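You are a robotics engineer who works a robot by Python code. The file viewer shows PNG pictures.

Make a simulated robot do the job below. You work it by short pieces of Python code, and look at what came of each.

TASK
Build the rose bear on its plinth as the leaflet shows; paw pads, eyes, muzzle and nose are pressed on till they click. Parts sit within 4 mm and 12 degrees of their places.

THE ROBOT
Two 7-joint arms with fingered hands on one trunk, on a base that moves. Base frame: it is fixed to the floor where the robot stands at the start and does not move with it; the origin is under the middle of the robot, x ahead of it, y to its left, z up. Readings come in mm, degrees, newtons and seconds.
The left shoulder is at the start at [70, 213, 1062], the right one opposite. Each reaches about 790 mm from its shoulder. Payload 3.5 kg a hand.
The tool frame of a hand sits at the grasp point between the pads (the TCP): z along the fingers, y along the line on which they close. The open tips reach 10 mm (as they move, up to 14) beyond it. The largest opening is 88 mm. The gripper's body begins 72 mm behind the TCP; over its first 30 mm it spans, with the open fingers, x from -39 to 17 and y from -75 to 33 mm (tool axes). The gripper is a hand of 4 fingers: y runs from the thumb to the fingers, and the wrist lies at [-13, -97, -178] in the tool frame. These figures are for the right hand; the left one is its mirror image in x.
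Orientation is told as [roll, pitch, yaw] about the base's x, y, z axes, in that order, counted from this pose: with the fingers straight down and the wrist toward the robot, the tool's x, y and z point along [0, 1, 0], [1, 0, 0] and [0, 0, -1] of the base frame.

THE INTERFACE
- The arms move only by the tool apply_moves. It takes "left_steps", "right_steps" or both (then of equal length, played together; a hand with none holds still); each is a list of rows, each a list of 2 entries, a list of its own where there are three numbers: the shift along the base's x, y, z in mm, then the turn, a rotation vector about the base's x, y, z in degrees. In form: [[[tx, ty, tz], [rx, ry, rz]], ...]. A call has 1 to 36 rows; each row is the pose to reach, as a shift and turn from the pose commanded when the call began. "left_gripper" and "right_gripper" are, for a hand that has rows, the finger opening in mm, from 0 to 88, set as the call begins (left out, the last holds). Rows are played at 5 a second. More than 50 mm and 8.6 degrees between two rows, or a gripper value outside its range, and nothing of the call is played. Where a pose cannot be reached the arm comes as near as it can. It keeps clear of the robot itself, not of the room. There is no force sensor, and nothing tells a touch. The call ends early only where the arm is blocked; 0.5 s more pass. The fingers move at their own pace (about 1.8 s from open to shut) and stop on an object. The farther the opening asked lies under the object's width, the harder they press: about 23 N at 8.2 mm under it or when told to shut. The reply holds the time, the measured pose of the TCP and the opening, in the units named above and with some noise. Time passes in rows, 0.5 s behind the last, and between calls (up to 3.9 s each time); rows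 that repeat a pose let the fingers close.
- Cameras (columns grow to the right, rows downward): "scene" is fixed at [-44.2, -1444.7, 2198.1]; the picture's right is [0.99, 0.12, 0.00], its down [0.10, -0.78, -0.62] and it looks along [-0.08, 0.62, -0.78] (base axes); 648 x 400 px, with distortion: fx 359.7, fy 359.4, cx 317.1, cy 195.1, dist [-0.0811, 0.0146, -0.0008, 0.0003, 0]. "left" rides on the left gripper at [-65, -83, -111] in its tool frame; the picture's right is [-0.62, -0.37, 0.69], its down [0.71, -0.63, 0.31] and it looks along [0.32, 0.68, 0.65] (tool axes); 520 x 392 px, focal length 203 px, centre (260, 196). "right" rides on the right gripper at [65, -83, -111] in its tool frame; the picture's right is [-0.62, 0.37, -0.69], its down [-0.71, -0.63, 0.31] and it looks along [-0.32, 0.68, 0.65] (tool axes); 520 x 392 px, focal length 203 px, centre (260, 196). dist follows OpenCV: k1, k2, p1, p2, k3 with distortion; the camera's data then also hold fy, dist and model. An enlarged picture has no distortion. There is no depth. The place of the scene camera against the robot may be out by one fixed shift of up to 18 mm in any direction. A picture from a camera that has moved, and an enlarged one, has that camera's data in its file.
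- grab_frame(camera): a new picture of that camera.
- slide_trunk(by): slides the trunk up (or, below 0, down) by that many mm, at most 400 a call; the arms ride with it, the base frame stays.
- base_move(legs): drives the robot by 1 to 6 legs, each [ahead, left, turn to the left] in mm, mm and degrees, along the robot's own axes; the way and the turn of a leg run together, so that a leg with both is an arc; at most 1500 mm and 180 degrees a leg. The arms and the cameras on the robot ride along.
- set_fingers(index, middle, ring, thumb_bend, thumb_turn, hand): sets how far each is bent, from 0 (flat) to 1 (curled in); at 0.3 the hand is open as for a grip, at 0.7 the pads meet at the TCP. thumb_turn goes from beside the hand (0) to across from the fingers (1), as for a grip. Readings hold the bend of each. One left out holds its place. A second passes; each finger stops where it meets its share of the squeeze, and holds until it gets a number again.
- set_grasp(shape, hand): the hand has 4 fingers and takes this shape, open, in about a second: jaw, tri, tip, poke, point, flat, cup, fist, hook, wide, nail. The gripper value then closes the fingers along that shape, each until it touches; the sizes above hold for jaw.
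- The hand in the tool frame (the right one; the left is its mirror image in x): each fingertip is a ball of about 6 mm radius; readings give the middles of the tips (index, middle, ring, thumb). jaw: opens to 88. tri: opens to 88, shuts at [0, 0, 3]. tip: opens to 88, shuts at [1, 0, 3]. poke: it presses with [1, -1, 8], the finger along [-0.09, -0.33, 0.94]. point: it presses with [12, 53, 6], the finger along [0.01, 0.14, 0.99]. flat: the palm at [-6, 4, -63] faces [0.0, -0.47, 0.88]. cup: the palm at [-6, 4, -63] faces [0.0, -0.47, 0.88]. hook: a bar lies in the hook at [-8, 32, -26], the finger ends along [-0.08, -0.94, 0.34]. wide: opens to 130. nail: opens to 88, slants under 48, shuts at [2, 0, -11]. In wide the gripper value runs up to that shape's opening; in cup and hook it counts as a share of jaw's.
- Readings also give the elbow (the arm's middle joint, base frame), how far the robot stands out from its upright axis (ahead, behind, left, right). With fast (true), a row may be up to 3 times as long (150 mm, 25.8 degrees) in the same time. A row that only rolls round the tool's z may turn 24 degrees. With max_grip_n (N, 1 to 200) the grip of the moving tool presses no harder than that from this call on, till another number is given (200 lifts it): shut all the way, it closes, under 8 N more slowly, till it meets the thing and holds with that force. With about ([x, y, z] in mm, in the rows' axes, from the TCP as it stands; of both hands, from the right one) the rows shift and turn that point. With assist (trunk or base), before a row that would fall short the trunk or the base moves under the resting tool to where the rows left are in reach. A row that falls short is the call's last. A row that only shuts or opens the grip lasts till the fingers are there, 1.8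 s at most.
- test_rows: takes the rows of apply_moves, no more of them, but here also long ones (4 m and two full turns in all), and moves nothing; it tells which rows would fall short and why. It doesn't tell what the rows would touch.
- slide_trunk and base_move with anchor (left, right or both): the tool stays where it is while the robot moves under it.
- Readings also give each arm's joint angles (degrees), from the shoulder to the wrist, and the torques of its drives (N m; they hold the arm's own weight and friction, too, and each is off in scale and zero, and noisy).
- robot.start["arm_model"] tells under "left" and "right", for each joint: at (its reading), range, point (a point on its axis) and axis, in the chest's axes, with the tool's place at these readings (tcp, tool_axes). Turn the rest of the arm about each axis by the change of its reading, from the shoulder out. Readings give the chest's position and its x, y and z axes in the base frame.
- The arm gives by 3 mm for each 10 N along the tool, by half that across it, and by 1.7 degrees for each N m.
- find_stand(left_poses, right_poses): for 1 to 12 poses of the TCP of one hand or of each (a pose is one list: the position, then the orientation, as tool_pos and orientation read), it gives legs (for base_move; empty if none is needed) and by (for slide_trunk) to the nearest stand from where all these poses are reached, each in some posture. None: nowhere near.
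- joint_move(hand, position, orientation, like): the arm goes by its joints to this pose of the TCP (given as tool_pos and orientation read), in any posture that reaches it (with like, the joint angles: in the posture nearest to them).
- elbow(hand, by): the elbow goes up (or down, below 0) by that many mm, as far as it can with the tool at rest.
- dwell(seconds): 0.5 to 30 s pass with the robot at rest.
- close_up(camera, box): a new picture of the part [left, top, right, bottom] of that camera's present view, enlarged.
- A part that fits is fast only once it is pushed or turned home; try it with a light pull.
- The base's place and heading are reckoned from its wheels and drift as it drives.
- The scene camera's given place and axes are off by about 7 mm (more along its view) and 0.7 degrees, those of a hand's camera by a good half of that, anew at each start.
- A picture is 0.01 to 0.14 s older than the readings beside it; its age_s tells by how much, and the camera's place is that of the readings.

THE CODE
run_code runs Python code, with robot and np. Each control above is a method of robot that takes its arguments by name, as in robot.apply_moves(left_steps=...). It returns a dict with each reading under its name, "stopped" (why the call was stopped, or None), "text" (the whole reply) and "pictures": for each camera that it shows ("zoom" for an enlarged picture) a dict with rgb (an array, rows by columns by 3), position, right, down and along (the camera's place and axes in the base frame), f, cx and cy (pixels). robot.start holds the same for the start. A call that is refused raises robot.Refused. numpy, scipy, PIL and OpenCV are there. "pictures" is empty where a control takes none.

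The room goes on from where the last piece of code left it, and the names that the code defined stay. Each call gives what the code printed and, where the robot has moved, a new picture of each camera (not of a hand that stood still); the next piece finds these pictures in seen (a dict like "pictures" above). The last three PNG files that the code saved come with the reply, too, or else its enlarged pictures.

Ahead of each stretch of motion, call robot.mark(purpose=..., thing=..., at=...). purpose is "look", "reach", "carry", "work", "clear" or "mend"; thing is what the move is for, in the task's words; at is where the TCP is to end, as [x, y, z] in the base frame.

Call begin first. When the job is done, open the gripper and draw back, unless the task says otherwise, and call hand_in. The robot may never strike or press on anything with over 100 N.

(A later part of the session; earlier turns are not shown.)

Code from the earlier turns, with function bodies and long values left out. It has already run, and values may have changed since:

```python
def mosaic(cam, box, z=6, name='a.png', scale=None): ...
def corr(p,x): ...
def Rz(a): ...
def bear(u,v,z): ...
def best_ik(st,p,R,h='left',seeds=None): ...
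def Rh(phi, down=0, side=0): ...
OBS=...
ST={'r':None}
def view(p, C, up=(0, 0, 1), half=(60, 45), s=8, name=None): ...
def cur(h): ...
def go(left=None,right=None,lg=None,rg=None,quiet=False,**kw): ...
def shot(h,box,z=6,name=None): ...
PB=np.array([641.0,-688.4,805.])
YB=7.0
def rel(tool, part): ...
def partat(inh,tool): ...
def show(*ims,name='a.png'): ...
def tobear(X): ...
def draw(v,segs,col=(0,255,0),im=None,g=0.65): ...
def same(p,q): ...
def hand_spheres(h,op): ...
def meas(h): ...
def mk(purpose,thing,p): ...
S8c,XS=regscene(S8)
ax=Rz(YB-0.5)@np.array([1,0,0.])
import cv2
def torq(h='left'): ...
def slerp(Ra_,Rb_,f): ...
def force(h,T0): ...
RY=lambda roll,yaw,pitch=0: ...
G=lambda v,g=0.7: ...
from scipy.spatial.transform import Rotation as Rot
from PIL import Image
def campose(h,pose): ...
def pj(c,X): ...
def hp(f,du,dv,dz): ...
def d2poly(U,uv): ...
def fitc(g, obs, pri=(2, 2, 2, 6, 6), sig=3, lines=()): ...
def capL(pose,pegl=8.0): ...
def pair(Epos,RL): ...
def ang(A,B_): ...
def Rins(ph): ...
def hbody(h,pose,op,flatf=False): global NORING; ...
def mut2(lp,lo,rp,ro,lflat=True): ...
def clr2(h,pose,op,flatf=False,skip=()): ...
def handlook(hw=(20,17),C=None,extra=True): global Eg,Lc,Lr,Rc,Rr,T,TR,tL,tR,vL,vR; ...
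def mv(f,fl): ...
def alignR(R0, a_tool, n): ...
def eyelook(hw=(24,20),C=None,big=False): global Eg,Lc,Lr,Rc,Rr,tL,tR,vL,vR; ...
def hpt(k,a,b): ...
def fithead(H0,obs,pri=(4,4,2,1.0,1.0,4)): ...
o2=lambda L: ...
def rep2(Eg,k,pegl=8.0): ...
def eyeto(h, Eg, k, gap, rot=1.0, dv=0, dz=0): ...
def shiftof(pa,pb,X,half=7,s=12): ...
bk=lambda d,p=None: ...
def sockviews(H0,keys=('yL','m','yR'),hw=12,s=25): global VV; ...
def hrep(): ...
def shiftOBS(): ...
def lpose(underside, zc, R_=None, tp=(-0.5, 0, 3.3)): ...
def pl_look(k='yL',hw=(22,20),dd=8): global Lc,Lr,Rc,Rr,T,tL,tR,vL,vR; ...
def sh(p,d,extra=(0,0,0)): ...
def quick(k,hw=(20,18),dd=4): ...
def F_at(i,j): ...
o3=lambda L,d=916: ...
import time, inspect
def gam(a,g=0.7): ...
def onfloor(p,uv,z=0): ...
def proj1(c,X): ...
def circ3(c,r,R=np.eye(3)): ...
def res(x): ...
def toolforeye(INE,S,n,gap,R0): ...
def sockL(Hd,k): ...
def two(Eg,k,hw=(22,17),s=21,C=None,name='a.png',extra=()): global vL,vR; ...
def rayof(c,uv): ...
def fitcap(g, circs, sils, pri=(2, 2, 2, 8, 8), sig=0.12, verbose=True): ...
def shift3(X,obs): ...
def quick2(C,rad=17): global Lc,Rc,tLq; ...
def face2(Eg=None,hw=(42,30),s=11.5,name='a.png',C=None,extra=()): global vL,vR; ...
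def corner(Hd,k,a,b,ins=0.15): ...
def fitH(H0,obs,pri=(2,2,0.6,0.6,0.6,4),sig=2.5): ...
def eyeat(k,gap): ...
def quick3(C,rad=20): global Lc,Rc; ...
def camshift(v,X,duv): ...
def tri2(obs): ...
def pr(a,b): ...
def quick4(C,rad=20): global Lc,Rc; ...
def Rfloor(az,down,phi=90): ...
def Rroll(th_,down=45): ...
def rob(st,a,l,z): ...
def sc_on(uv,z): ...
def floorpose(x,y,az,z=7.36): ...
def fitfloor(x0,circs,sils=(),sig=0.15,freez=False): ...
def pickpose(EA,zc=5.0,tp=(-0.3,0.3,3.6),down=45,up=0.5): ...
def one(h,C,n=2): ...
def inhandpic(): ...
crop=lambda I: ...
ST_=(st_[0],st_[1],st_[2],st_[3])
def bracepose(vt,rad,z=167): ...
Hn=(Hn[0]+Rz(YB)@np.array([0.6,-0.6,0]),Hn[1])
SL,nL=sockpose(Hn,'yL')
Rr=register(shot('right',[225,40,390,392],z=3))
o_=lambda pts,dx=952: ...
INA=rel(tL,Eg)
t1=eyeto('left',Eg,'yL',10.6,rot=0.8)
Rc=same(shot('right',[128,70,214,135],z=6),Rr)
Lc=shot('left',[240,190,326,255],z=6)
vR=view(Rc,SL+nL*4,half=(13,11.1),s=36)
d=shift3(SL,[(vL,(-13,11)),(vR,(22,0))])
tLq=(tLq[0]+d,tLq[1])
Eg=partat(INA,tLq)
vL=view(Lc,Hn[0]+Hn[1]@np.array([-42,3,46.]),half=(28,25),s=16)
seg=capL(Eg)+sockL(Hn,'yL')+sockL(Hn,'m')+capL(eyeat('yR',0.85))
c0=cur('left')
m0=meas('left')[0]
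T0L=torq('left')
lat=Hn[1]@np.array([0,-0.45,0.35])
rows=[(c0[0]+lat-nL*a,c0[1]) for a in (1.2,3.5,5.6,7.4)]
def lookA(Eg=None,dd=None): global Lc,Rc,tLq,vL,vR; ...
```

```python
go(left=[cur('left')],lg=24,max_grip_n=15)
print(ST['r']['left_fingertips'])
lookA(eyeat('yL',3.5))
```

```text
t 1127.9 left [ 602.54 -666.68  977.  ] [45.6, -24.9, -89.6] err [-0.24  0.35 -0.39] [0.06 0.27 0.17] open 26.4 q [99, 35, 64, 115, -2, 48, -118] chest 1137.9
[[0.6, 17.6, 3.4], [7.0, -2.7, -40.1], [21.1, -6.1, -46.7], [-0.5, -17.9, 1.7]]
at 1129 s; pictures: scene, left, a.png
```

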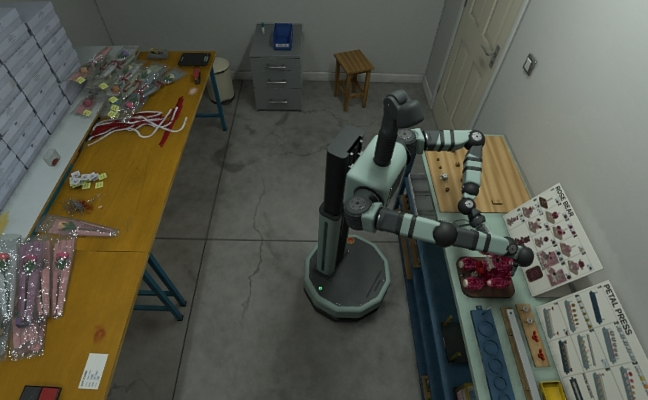

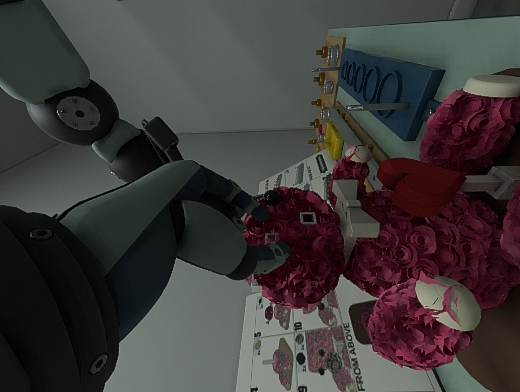

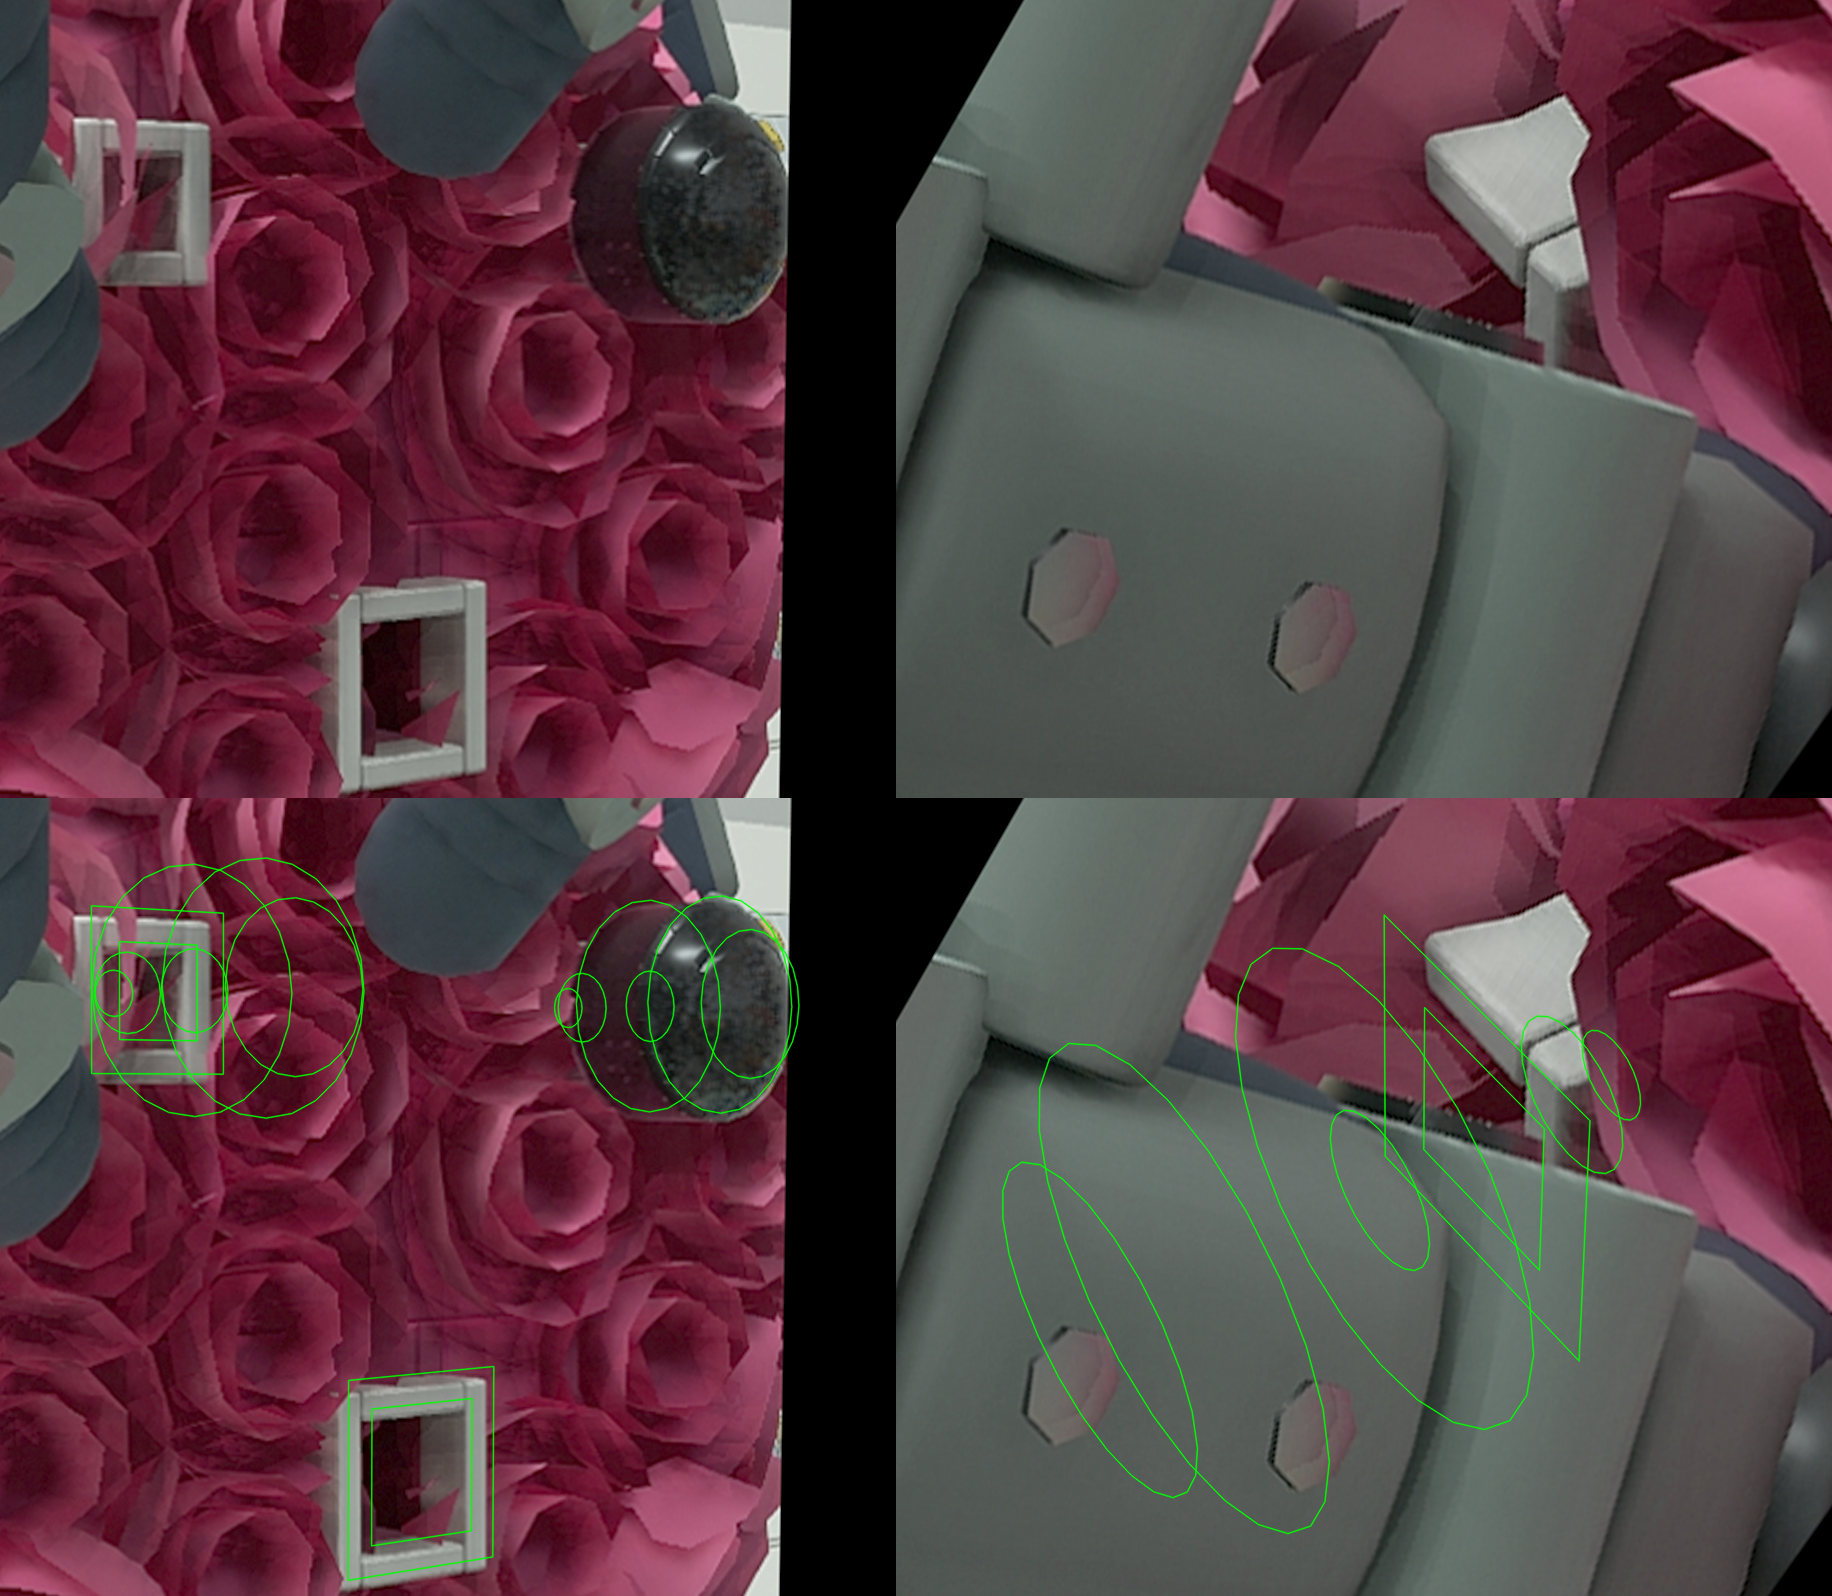

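```python
s1=mosaic('scene',[400,215,560,330],z=6,name=None)
Image.fromarray(cv2.resize(gam(s1['rgb'],0.6),None,fx=1.6,fy=1.6,interpolation=cv2.INTER_CUBIC)).save('a.png')
m2=mosaic('left',[320,80,520,392],z=4,name=None)
Image.fromarray(np.rot90(gam(m2['rgb'],0.55),-1).copy()).save('b.png')
m1=mosaic('right',[0,80,170,330],z=4,name=None)
Image.fromarray(gam(m1['rgb'],0.55)).save('c.png')
```

```text
at 1142 s; pictures: a.png, b.png, c.png
```

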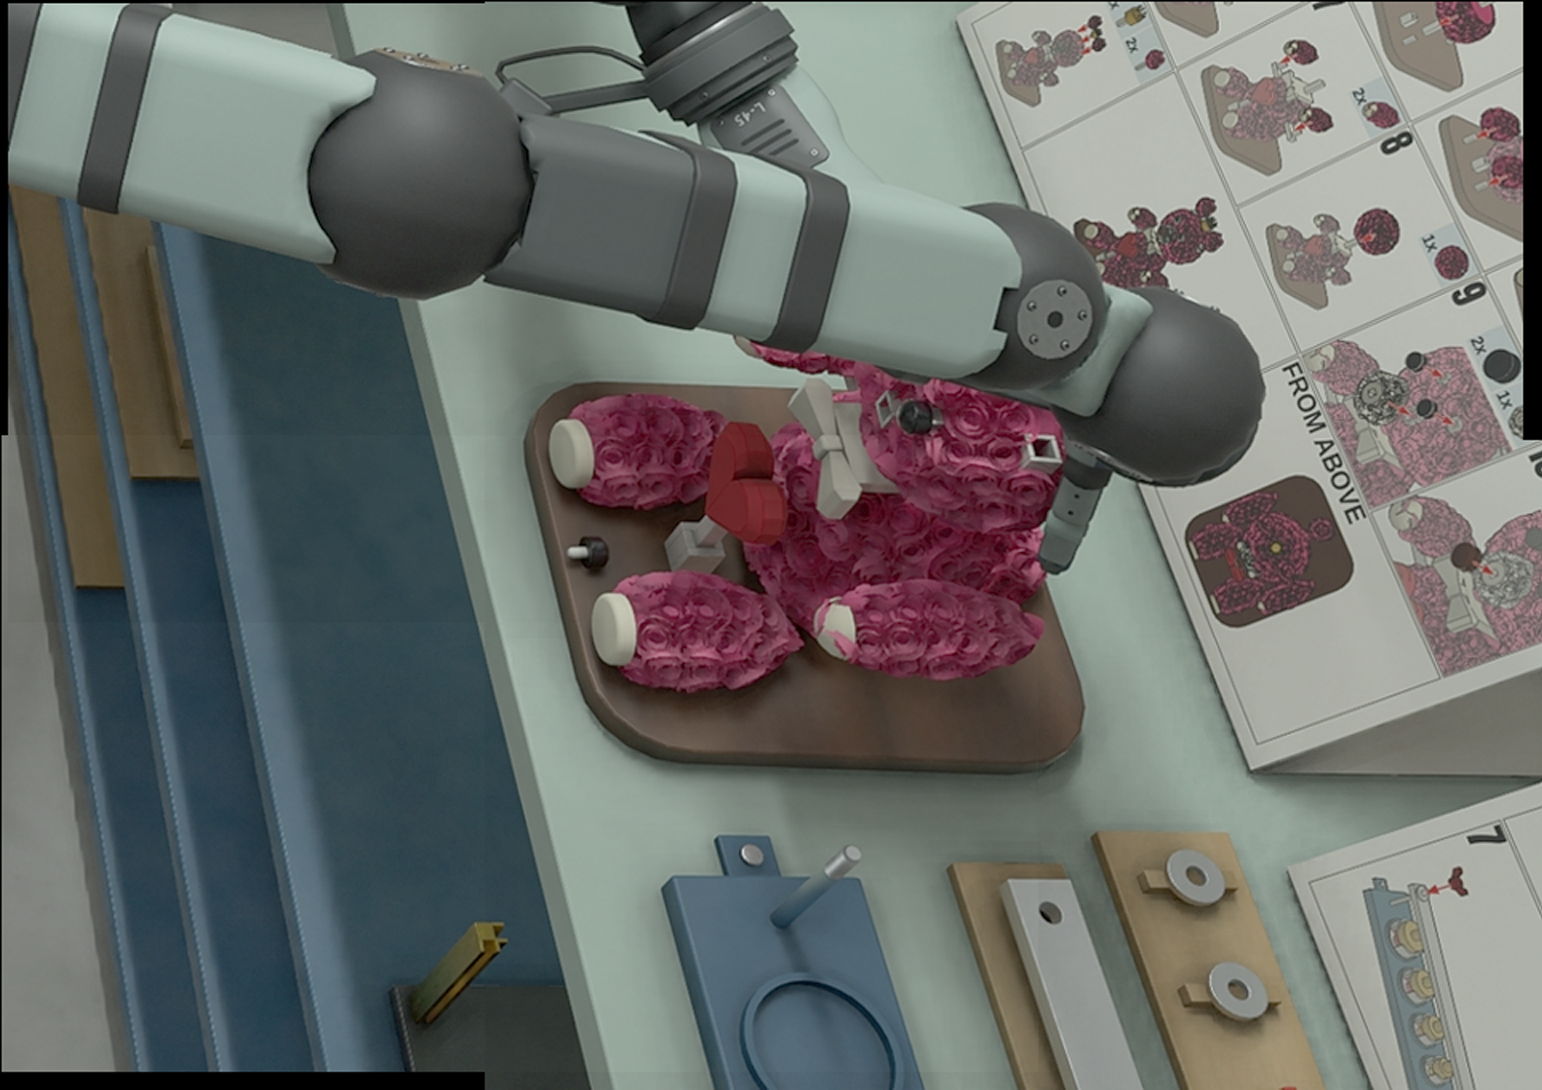

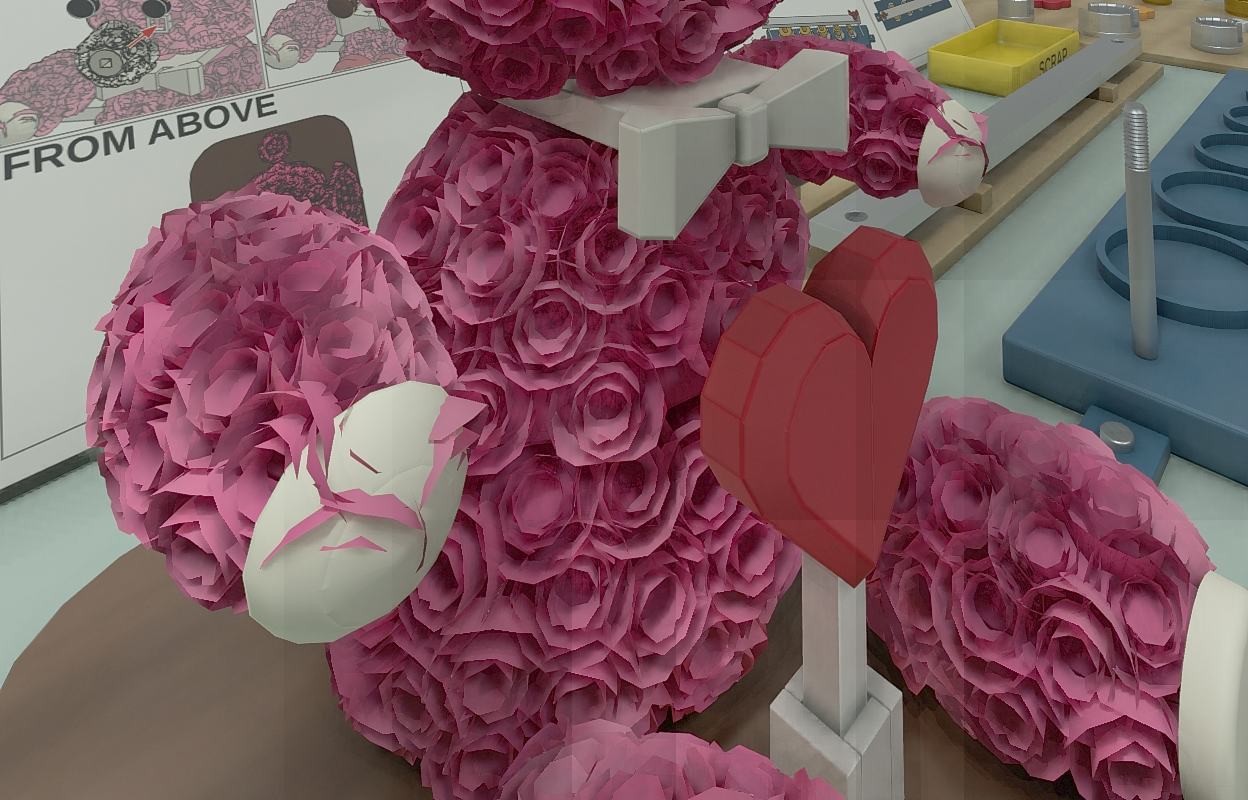

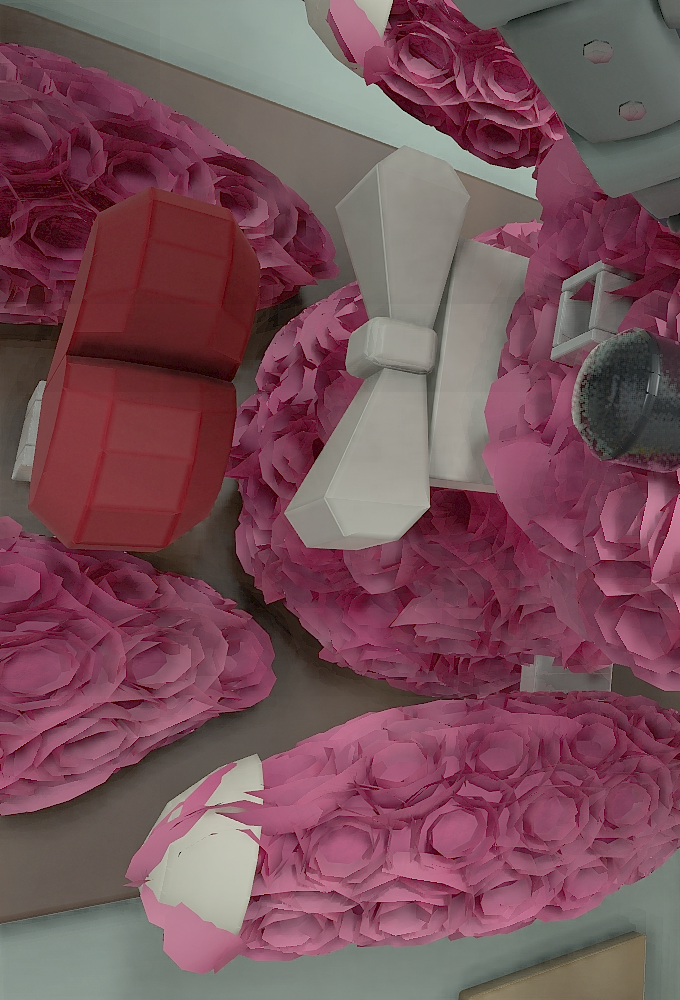

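```python
Sc=corr(s1,XS)
pe=onfloor(Sc,(594/1.6,553/1.6),PB[2]+7.4); pt=onfloor(Sc,(568/1.6,553/1.6),PB[2]+7.4); print('eye',tobear(pe),'tip',tobear(pt))
uax=Rz(YB)[:,0]; vax=Rz(YB)[:,1]; zax=np.array([0,0,1.])
def Rxz(x,z): x=np.array(x,float); z=np.array(z,float); z/=np.linalg.norm(z); x=x-z*(x@z); x/=np.linalg.norm(x); return np.column_stack([x,np.cross(z,x),z])
seeds=[(90,40,0,80,0,0,0),(60,30,0,80,0,0,90),(90,20,-30,90,0,30,120),(60,10,40,90,30,60,90),(100,60,60,100,0,-30,60),(60,30,0,80,0,0,-90),(40,40,80,90,-40,60,150)]
print('P: left, index side to the face')
for rho in (0,30,60,90,120):
    z=-zax*np.cos(np.radians(rho))-vax*np.sin(np.radians(rho)); R=Rxz(nL,z); p=SL+nL*7.5-R@np.array([0,0,3.5])
    m,q=best_ik(ST_,p,R,'left',seeds); print(rho,round(float(m)),None if q is None else np.round(q),clr2('left',(p,R),10,skip=('head',)),mut2((p,R),10,cur('right'),88,False)[0],np.round(tobear(campose('left',(p,R))['position'])))
print('vertical pick / turn')
for pos,yw in [((-115,0,11),-90),((-115,0,11),-60),((-135,230,-5),60),((-135,230,-5),90),((-135,150,-5),60)]:
    R=RY(0,yw); m,q=best_ik(ST_,bear(*pos),R,'left',seeds); print(pos,yw,round(float(m)),None if q is None else np.round(q),clr2('left',(bear(*pos),R),22,skip=('plinth','table')))
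print('re-pick')
for pos,dn,sd in [((-135,230,-7),25,0),((-135,230,-7),25,-30),((-135,150,-7),25,0),((-122,0,9),20,0),((-122,0,9),25,25)]:
    R=Rh(90,dn,sd); m,q=best_ik(ST_,bear(*pos),R,'left',seeds); print(pos,dn,sd,round(float(m)),None if q is None else np.round(q),clr2('left',(bear(*pos),R),22,skip=('plinth',)))
print('holder, hand flat')
for sd in (0,20,40):
    R=Rh(90,5,sd); p=np.array([493.5,-65.5,807]); m,q=best_ik(ST_,p,R,'left',seeds); print(sd,round(float(m)),None if q is None else np.round(q),clr2('left',(p,R),10))
```

```text
eye [-117.31   -3.      7.4 ] tip [-129.58   -3.48    7.4 ]
P: left, index side to the face
0 -1 None (28.4, 'earsL') -62.9 [ 19. -63. 292.]
30 5 [123. -18.  23.  55.  40. -67. 109.] (29.5, 'earsL') 29.4 [ 19.   6. 319.]
60 40 [120.  17.  53.  86.  39. -25. 107.] (34.4, 'earsL') 70.7 [ 19.  79. 308.]
90 44 [109.  36.  53. 100.  10.  -6.  99.] (23.5, 'bow') 80.5 [ 20. 136. 261.]
120 50 [ 82.  42.  63.  94. -23.  -8.  81.] (2.9, 'armL') 82.8 [ 21. 162. 192.]
vertical pick / turn
(-115, 0, 11) -90 23 [107.   0.  29.  83.  -3.  -5. -57.] (-5.7, 'pad2')
(-115, 0, 11) -60 22 [107.  -1.  40.  90.  21.  15. -30.] (-9.5, 'legR')
(-135, 230, -5) 60 13 [109. -10.  36. 102.  68. -16.  98.] (39.9, 'armL')
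(-135, 230, -5) 90 15 [106.  -8.  35.  90.  68. -35. 111.] (38.8, 'pad1')
(-135, 150, -5) 60 2 [104. -21.  36.  80.  73. -26.  88.] (24.3, 'pad1')
re-pick
(-135, 230, -7) 25 0 16 [ 13.  46.  94. 126. -68.  33. 120.] (-2.6, 'table')
(-135, 230, -7) 25 -30 19 [ 59.  64.  51. 124. -44.  12. 153.] (-2.6, 'table')
(-135, 150, -7) 25 0 17 [ 80.  12.  48. 117.  60.  98. -68.] (-2.6, 'table')
(-122, 0, 9) 20 0 19 [ 37.   6.  87.  85. -65.  49. 128.] (3.5, 'pad2')
(-122, 0, 9) 25 25 3 [ 53. -14.  65.  58. -81.  86. 146.] (-4.9, 'pad2')
holder, hand flat
0 10 [107. 130.  11.  92. -47. -43. 162.] (2.5, 'table')
20 16 [108. 131.   3. 105. -57. -19. 154.] (9.9, 'board')
40 4 [  3. -19. -76. 112.  71.   3.  96.] (7.3, 'muzzle')
at 1142 s; pictures: none, as the robot has not moved
```

```python
print(OBS['pad1'],OBS['pad2'],OBS['legL'],OBS['legR'],OBS['heart'],sep='\n')
S_h=hand_spheres('left',20) if 'h' in hand_spheres.__code__.co_varnames[:1] else None
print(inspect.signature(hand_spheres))
vS=view(Sc,bear(-105,0,10),half=(55,80),s=9,up=ax)
segs=[]
for z in (7.4,):
    for u in (-140,-130,-120,-110,-100): segs.append((bear(u,-70,z),bear(u,70,z)))
def padc(v,u): return [(bear(u,v+17.5*np.cos(a),22+17.5*np.sin(a)),bear(u,v+17.5*np.cos(a+.3),22+17.5*np.sin(a+.3))) for a in np.arange(0,6.3,.3)]
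vS=view(Sc,bear(-105,0,10),half=(75,70),s=9)
show(draw(vS,padc(45,-118)+padc(-47,-118)+capL(floorpose(*bear(-121,-3,0)[:2],YB+182,z=PB[2]+7.4))),name='a.png')
```

```text
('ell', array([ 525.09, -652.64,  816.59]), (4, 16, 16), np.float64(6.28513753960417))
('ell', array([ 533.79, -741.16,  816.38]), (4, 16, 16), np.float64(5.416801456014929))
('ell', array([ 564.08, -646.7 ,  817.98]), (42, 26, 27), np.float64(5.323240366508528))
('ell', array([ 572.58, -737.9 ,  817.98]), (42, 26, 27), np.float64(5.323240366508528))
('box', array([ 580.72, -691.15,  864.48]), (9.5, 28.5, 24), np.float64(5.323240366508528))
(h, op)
at 1142 s; pictures: a.png
```

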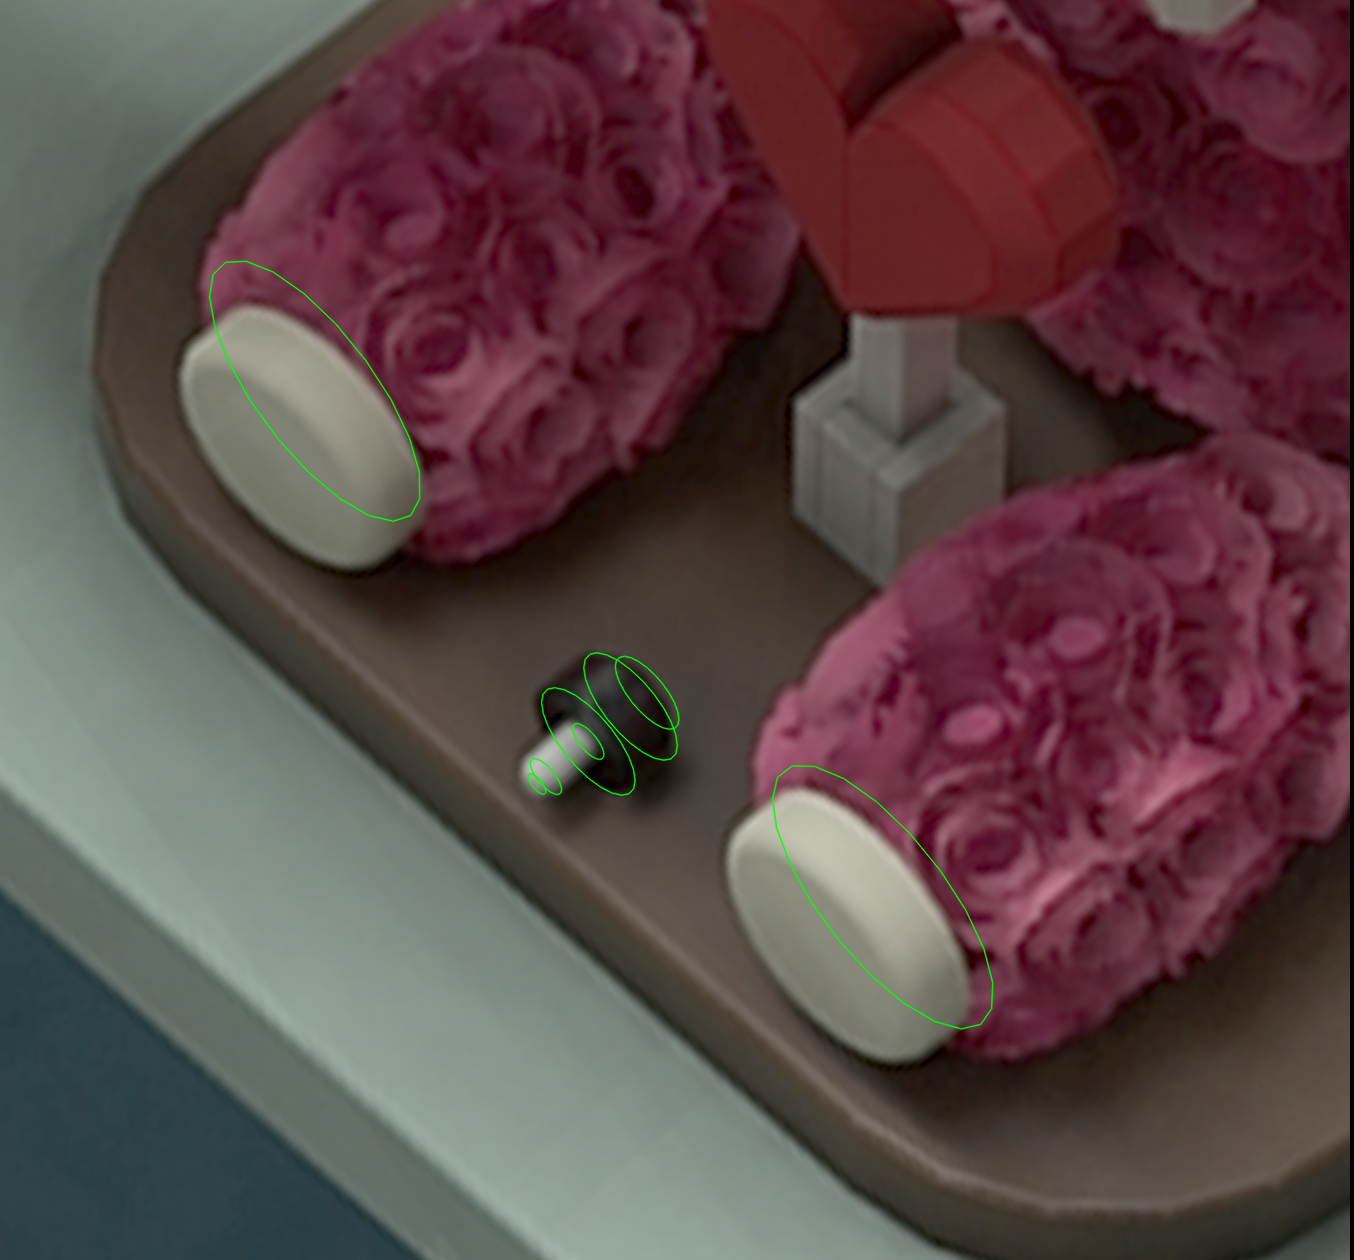

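```python
EP=floorpose(*bear(-121,-3,0)[:2],YB+182,z=PB[2]+7.4)
seedsR=[(90,40,0,80,0,0,0),(60,30,0,80,0,0,90),(60,30,0,80,0,0,-90),(100,10,45,60,17,-47,-90),(60,10,40,90,30,60,90),(60,10,40,90,-30,60,-120),(30,30,60,100,0,60,0)]
for ph_,dn in ((90,40),(90,30),(-90,35)):
    R=Rh(ph_,dn,2); p=EP[0]+EP[1][:,2]*2-R@np.array([0,0,3.5])
    m,q=best_ik(ST_,p,R,'right',seedsR); print(ph_,dn,round(float(m)),None if q is None else np.round(q),clr2('right',(p,R),17,skip=('plinth',)))
DN=38
Rpk=Rh(90,DN,2); INR2=rel((EP[0]+EP[1][:,2]*2-Rpk@np.array([0,0,3.5]),Rpk),EP); print(INR2)
def handover(E,az,el,rollR,sgn):
    dd=Rz(YB+az)@np.array([np.cos(np.radians(el)),0,np.sin(np.radians(el))])
    R0=alignR(Rz(az)@Rpk,INR2[1][:,2],dd); RR=Rot.from_rotvec(dd*np.radians(rollR)).as_matrix()@R0
    pR=E-RR@INR2[0]
    yL=np.cross(dd,RR[:,1])*sgn; RL=np.column_stack([np.cross(yL,-dd),yL,-dd]); pL=E-RL@np.array([-0.4,0.3,9.8])
    return (pL,RL),(pR,RR)
t=time.time(); out=[]
seedsL=[(97,2,49,97,-14,87,-152),(76,50,81,91,12,8,-136),(90,40,0,80,0,0,0)]
for E in (bear(-130,150,150),bear(-125,190,220)):
  for az,el in ((60,30),(90,0),(90,30),(60,55),(110,20),(30,70),(90,55)):
    for roll in (-90,-45,0,45,90):
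        lp,rp_=handover(E,az,el,roll,1)
        mR,qR=best_ik(ST_,*rp_,'right',seedsR[:4])
        if mR<8: continue
        for sgn in (1,-1):
            lp,rp_=handover(E,az,el,roll,sgn)
            mL,qL=best_ik(ST_,*lp,'left',seedsL)
            if mL<8: continue
            out.append((round(float(min(mL,mR))),np.round(tobear(E)).tolist(),az,el,roll,sgn,np.round(qL).astype(int).tolist(),np.round(qR).astype(int).tolist(),clr2('left',lp,20)[0],clr2('right',rp_,10)[0]))
print(time.time()-t)
for o in sorted(out,reverse=True)[:40]: print(o)
```

```text
90 40 24 [ 62.  24.  74. 104. -15.  91. -19.] (-4.5, 'pad2')
90 30 24 [ 70.  20.  68. 102.  28.  91.  34.] (-2.8, 'pad2')
-90 35 20 [  99.    4.   -4.   85.  -64.    4. -139.] (1.2, 'pad2')
(array([-1.23,  0.  ,  1.92]), array([[ 0.79, -0.  ,  0.62],
       [ 0.  ,  1.  ,  0.  ],
       [-0.62, -0.  ,  0.79]]))
9.050074100494385
(39, [-130.0, 150.0, 150.0], 60, 30, 45, 1, [118, 31, 49, 92, 45, -61, 101], [100, 25, 44, 101, -21, -12, 30], 89.0, 32.3)
(34, [-125.0, 190.0, 220.0], 60, 30, 45, 1, [132, 35, 43, 95, 50, -70, 98], [110, 22, 47, 107, -18, -7, 39], 140.2, 68.2)
(32, [-130.0, 150.0, 150.0], 90, 55, 0, 1, [134, 17, 48, 111, 52, -31, 119], [69, 24, 59, 81, -50, -25, 2], 90.2, 15.3)
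(32, [-130.0, 150.0, 150.0], 90, 30, 45, 1, [116, 49, 58, 112, 38, -36, 135], [91, 14, 52, 69, -18, -57, 26], 87.3, 19.2)
(30, [-125.0, 190.0, 220.0], 90, 30, 45, 1, [130, 56, 57, 114, 45, -46, 136], [100, 13, 55, 76, -18, -52, 34], 148.4, 64.7)
(30, [-125.0, 190.0, 220.0], 90, 0, -45, -1, [62, 65, 78, 102, -53, -58, -136], [98, 23, 46, 114, -48, 16, -66], 110.2, 75.8)
(30, [-130.0, 150.0, 150.0], 60, 30, 45, -1, [66, 69, 82, 114, -14, -22, -74], [100, 25, 44, 101, -21, -12, 30], 78.5, 32.3)
(29, [-130.0, 150.0, 150.0], 90, 0, 45, 1, [102, 64, 56, 115, 11, -33, 116], [113, 6, 44, 80, 3, -45, 22], 76.1, 40.5)
(29, [-130.0, 150.0, 150.0], 60, 55, 45, 1, [126, 12, 42, 88, 55, -63, 108], [75, 26, 55, 87, -41, -24, 25], 85.9, 15.3)
(28, [-125.0, 190.0, 220.0], 60, 55, 45, 1, [139, 14, 36, 92, 56, -72, 103], [86, 23, 54, 98, -39, -13, 28], 152.6, 46.2)
(28, [-130.0, 150.0, 150.0], 60, 55, 90, 1, [118, 14, 14, 76, -56, -79, -138], [62, 9, 83, 47, -11, -83, 43], 83.2, -3.8)
(28, [-130.0, 150.0, 150.0], 60, 30, 0, -1, [84, 51, 51, 90, -50, -52, -87], [86, 27, 46, 116, -47, 31, -26], 85.4, 42.0)
(27, [-125.0, 190.0, 220.0], 60, 55, 90, 1, [128, 23, 18, 83, -51, -88, -137], [70, 12, 81, 63, -19, -70, 54], 133.4, 22.8)
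(27, [-125.0, 190.0, 220.0], 60, 55, 0, -1, [95, 68, 84, 108, 24, -48, -108], [67, 23, 64, 112, -57, 21, -32], 139.1, 61.4)
(27, [-125.0, 190.0, 220.0], 30, 70, 45, -1, [107, 60, 83, 108, 45, -38, -90], [61, 21, 67, 104, -57, 9, -5], 143.0, 51.9)
(27, [-130.0, 150.0, 150.0], 90, 55, 45, 1, [120, 29, 59, 98, 57, -48, 142], [67, 12, 74, 52, -27, -73, 31], 87.8, 5.4)
(26, [-125.0, 190.0, 220.0], 90, 30, -45, -1, [128, 51, 6, 111, -58, -41, -121], [70, 23, 62, 104, -58, 4, -61], 149.6, 62.3)
(26, [-130.0, 150.0, 150.0], 90, 0, -45, -1, [55, 52, 77, 88, -58, -60, -138], [87, 26, 43, 105, -52, 5, -70], 42.9, 51.5)
(26, [-130.0, 150.0, 150.0], 30, 70, 45, -1, [79, 52, 108, 103, 56, -25, -100], [53, 23, 68, 92, -58, -4, 0], 87.9, 22.0)
(25, [-130.0, 150.0, 150.0], 60, 55, 0, 1, [136, 15, 43, 109, 48, -32, 87], [59, 26, 63, 101, -59, 7, -27], 91.8, 28.3)
(25, [-130.0, 150.0, 150.0], 60, 55, 0, -1, [90, 59, 76, 104, 14, -42, -112], [59, 26, 63, 101, -59, 7, -27], 94.2, 28.3)
(24, [-125.0, 190.0, 220.0], 90, 55, 45, 1, [134, 33, 54, 101, 60, -58, 139], [77, 13, 70, 65, -30, -61, 38], 151.9, 31.1)
(24, [-125.0, 190.0, 220.0], 90, 0, 45, 1, [120, 73, 51, 120, 20, -41, 121], [121, 3, 49, 81, 4, -48, 30], 136.1, 91.7)
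(23, [-125.0, 190.0, 220.0], 90, 55, 0, 1, [147, 23, 46, 115, 56, -41, 113], [80, 22, 56, 94, -48, -13, 2], 162.2, 42.1)
(23, [-125.0, 190.0, 220.0], 90, 0, 0, -1, [42, 64, 90, 110, -61, -38, -106], [124, 15, 44, 110, -12, 1, -1], 88.7, 88.3)
(23, [-125.0, 190.0, 220.0], 60, 30, 45, -1, [69, 80, 91, 121, -6, -25, -67], [110, 22, 47, 107, -18, -7, 39], 122.9, 68.2)
(23, [-130.0, 150.0, 150.0], 90, 30, 0, -1, [98, 54, 24, 117, -61, -13, -107], [92, 24, 43, 95, -39, -12, -8], 92.8, 35.1)
(23, [-130.0, 150.0, 150.0], 90, 0, 45, -1, [28, 53, 93, 113, -61, -14, -87], [113, 6, 44, 80, 3, -45, 22], 44.1, 40.5)
(23, [-130.0, 150.0, 150.0], 90, 0, 0, -1, [34, 50, 95, 96, -61, -44, -108], [115, 17, 37, 107, -19, 1, -11], 18.7, 55.1)
(23, [-130.0, 150.0, 150.0], 30, 70, 90, -1, [100, 54, 84, 121, 49, 3, -45], [52, 17, 79, 65, -44, -52, 43], 80.4, 3.9)
(22, [-125.0, 190.0, 220.0], 90, 55, -45, -1, [118, 68, 60, 115, 18, -43, -128], [49, 17, 78, 95, -62, -6, -52], 159.7, 53.0)
(22, [-125.0, 190.0, 220.0], 60, 55, 0, 1, [148, 20, 40, 112, 51, -42, 81], [67, 23, 64, 112, -57, 21, -32], 161.1, 61.4)
(22, [-130.0, 150.0, 150.0], 90, 30, -45, -1, [109, 43, 15, 104, -62, -35, -127], [60, 26, 63, 92, -60, -10, -57], 86.7, 39.4)
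(22, [-130.0, 150.0, 150.0], 60, 55, 45, -1, [58, 67, 117, 122, 30, -4, -78], [75, 26, 55, 87, -41, -24, 25], 84.1, 15.3)
(21, [-125.0, 190.0, 220.0], 60, 30, 0, 1, [146, 41, 36, 116, 37, -39, 77], [98, 21, 49, 123, -39, 43, -16], 141.8, 76.2)
(21, [-125.0, 190.0, 220.0], 60, 30, 0, -1, [97, 63, 50, 100, -43, -55, -84], [98, 21, 49, 123, -39, 43, -16], 122.9, 76.2)
(21, [-130.0, 150.0, 150.0], 110, 20, -45, -1, [99, 52, 20, 118, -63, -17, -149], [71, 23, 58, 79, -55, -29, -43], 81.2, 24.0)
(20, [-125.0, 190.0, 220.0], 30, 70, 90, -1, [113, 61, 85, 124, 56, -9, -42], [64, 18, 72, 80, -45, -36, 43], 125.3, 21.9)
(20, [-130.0, 150.0, 150.0], 110, 20, 0, -1, [44, 62, 78, 124, -55, -6, -135], [95, 17, 44, 79, -34, -38, -7], 91.0, 34.1)
(20, [-130.0, 150.0, 150.0], 90, 55, -45, -1, [113, 56, 48, 112, 1, -35, -129], [41, 18, 81, 81, -64, -19, -43], 83.6, 24.9)
at 1142 s; pictures: none, as the robot has not moved
```

```python
import time, inspect
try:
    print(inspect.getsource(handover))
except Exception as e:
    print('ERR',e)
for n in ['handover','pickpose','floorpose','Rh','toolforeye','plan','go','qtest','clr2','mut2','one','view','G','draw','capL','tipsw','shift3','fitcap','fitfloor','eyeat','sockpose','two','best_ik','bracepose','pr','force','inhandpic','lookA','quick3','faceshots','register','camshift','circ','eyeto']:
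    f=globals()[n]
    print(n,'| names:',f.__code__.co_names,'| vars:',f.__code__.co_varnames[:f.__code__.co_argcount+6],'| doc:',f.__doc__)
print(cur('left')); print(cur('right'))
print(EP, INR2)
```

```text
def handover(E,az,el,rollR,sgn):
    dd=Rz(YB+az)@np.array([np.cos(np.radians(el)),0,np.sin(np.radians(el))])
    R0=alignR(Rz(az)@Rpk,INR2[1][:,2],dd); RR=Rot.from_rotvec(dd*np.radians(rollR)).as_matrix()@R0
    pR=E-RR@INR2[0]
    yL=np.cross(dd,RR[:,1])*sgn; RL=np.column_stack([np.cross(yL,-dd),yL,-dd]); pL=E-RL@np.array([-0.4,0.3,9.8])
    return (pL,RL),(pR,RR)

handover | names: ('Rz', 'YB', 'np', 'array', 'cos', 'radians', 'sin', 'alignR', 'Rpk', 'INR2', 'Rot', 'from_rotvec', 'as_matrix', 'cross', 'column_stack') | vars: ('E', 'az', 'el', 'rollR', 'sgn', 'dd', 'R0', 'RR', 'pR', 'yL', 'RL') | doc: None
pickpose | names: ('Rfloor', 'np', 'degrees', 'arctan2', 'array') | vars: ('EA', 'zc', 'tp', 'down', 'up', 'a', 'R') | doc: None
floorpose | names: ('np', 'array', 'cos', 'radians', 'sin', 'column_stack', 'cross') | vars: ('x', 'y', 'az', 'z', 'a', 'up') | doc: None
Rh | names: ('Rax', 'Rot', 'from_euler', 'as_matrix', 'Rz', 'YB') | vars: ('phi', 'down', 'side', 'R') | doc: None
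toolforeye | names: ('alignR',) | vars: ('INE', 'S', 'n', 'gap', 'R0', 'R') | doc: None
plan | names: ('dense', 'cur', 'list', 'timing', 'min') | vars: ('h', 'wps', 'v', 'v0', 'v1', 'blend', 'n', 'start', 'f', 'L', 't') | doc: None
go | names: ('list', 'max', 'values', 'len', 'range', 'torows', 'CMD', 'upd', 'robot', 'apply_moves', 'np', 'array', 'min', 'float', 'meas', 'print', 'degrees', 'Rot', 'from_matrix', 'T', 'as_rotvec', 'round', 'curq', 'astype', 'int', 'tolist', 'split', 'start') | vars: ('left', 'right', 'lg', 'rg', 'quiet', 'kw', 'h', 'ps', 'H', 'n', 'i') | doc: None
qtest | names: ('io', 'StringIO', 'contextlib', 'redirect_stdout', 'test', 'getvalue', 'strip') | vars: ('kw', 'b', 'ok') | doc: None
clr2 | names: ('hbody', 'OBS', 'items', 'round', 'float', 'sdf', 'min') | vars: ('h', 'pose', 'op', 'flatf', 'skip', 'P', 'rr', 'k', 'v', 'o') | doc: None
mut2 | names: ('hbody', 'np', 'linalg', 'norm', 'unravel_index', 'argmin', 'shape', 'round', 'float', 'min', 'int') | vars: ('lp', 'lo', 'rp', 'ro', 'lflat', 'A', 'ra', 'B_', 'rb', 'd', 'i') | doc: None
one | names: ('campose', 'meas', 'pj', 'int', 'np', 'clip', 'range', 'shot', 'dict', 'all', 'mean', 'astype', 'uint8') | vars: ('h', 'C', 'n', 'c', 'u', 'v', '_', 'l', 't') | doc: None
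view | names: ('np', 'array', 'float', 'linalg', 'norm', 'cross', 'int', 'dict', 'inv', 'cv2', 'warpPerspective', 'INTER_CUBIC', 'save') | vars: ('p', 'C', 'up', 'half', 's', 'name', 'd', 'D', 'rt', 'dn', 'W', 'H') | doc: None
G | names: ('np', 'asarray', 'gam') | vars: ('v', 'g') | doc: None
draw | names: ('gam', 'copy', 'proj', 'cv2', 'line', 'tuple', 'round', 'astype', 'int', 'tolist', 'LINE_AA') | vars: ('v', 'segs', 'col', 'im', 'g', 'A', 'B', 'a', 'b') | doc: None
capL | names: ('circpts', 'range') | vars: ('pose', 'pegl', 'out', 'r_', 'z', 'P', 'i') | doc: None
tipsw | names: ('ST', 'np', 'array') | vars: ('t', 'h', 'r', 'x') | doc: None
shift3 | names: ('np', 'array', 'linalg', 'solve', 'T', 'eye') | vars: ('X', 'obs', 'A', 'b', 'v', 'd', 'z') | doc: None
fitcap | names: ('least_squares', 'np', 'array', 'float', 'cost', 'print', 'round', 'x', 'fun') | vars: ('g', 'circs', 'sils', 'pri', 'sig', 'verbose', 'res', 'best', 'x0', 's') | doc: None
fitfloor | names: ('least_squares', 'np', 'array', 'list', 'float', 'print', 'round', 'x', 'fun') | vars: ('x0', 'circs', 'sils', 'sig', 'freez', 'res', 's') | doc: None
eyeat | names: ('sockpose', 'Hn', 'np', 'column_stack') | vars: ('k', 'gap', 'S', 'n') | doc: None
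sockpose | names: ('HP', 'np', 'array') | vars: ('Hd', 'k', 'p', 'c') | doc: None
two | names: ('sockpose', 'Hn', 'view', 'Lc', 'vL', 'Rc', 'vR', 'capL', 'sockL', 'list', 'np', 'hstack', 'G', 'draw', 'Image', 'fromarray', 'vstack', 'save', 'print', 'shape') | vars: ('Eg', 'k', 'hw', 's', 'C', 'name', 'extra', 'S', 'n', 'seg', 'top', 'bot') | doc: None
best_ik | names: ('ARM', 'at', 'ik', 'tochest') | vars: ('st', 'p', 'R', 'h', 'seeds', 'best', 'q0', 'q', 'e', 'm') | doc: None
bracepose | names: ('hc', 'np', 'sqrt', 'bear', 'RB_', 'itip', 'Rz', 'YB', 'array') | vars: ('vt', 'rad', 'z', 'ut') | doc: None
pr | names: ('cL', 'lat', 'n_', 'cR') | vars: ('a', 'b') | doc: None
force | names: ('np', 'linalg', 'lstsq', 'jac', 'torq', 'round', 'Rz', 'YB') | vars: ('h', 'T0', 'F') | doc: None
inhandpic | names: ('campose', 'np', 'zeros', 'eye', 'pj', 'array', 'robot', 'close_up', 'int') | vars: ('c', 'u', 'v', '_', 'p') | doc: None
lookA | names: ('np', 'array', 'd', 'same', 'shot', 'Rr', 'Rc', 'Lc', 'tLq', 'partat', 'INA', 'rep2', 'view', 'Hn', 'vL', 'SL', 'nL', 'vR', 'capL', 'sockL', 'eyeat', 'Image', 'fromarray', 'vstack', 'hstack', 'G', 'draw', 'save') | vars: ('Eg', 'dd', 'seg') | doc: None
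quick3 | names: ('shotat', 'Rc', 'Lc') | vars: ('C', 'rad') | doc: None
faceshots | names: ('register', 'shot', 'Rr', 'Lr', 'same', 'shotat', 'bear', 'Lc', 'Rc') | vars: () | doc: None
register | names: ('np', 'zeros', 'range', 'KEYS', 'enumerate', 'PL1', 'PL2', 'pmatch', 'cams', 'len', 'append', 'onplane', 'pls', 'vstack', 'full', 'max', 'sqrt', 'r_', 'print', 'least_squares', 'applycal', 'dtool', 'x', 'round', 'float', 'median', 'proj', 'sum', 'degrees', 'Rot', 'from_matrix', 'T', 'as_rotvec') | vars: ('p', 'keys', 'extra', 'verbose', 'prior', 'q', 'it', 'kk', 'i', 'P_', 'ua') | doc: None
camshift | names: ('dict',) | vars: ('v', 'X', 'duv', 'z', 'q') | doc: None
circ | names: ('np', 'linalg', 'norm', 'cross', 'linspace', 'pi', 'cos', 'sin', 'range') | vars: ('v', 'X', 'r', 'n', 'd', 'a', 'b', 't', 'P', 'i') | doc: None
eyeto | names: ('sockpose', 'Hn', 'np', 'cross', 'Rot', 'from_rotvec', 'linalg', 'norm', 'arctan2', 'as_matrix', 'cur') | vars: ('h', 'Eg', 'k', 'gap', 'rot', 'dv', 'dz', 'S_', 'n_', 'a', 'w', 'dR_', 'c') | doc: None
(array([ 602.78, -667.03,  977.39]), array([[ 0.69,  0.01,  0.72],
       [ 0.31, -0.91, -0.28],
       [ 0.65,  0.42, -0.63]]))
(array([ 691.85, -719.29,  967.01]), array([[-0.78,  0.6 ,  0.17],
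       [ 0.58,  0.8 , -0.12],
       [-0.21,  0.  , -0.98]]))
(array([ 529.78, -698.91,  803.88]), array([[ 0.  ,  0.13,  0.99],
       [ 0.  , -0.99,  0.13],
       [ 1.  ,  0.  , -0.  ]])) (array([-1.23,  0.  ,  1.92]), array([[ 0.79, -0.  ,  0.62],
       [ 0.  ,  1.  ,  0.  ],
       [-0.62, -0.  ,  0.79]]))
at 1142 s; pictures: none, as the robot has not moved
```

```python
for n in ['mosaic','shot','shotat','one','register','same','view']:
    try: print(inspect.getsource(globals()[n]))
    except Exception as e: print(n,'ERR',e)
a=robot.grab_frame(camera='scene')['pictures']['scene']; b=robot.grab_frame(camera='left')['pictures']['left']; c=robot.grab_frame(camera='right')['pictures']['right']
show(gam(a['rgb']),gam(b['rgb']),gam(c['rgb']))
print(pj(campose('left',meas('left')),EP[0]),pj(campose('right',meas('right')),EP[0]))
print(Rpk, ST['r'].keys())
```

```text
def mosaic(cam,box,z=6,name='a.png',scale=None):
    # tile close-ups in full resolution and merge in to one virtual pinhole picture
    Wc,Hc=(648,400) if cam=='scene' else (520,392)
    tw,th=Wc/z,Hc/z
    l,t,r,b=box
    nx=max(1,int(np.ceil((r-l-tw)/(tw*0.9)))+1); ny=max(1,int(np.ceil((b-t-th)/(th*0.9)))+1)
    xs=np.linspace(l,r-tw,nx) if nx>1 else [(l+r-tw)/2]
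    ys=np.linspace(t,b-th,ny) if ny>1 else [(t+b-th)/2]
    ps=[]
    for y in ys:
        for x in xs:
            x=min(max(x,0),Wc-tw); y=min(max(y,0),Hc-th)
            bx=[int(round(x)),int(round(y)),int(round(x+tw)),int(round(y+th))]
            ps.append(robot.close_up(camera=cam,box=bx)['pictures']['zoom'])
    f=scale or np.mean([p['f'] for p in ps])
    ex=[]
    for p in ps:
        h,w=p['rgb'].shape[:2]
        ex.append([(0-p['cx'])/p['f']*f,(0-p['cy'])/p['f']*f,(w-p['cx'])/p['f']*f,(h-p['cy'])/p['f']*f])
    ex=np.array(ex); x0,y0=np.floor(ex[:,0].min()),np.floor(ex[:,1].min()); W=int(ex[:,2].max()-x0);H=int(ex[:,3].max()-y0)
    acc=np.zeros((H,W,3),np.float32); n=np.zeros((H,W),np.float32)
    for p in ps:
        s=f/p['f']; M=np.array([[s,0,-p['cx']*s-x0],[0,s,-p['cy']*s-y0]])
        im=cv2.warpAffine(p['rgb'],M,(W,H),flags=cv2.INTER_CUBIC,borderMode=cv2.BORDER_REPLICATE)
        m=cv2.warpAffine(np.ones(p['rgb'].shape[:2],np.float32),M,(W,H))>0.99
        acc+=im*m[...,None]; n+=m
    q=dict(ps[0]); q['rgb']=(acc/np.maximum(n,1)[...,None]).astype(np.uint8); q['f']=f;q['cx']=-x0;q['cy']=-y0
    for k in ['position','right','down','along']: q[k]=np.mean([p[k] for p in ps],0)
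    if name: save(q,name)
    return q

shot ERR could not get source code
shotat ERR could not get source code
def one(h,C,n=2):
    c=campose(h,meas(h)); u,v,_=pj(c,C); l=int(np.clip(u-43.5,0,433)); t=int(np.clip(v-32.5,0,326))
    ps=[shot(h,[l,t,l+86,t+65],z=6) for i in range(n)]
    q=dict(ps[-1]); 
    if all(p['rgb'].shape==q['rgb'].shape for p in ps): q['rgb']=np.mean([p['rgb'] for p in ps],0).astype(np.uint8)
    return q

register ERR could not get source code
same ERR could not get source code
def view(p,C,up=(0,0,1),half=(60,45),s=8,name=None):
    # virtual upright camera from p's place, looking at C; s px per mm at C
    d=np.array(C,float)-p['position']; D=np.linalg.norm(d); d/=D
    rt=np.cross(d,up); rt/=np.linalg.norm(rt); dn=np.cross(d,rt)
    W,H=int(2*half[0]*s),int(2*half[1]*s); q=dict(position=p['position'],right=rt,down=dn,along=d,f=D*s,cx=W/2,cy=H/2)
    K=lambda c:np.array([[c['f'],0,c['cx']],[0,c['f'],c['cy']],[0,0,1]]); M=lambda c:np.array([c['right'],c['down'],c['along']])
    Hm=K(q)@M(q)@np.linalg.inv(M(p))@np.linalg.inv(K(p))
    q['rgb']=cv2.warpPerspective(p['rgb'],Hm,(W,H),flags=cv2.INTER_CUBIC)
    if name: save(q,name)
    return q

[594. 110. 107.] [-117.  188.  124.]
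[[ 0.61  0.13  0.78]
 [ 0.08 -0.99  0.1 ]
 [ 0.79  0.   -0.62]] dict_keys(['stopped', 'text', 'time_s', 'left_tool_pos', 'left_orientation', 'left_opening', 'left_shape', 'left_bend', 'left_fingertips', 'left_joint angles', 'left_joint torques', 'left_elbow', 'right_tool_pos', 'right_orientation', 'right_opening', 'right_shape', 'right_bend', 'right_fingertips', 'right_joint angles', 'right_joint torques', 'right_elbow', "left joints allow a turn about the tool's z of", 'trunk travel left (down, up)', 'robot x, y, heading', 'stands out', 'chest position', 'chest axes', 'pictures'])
at 1145 s; pictures: a.png
```

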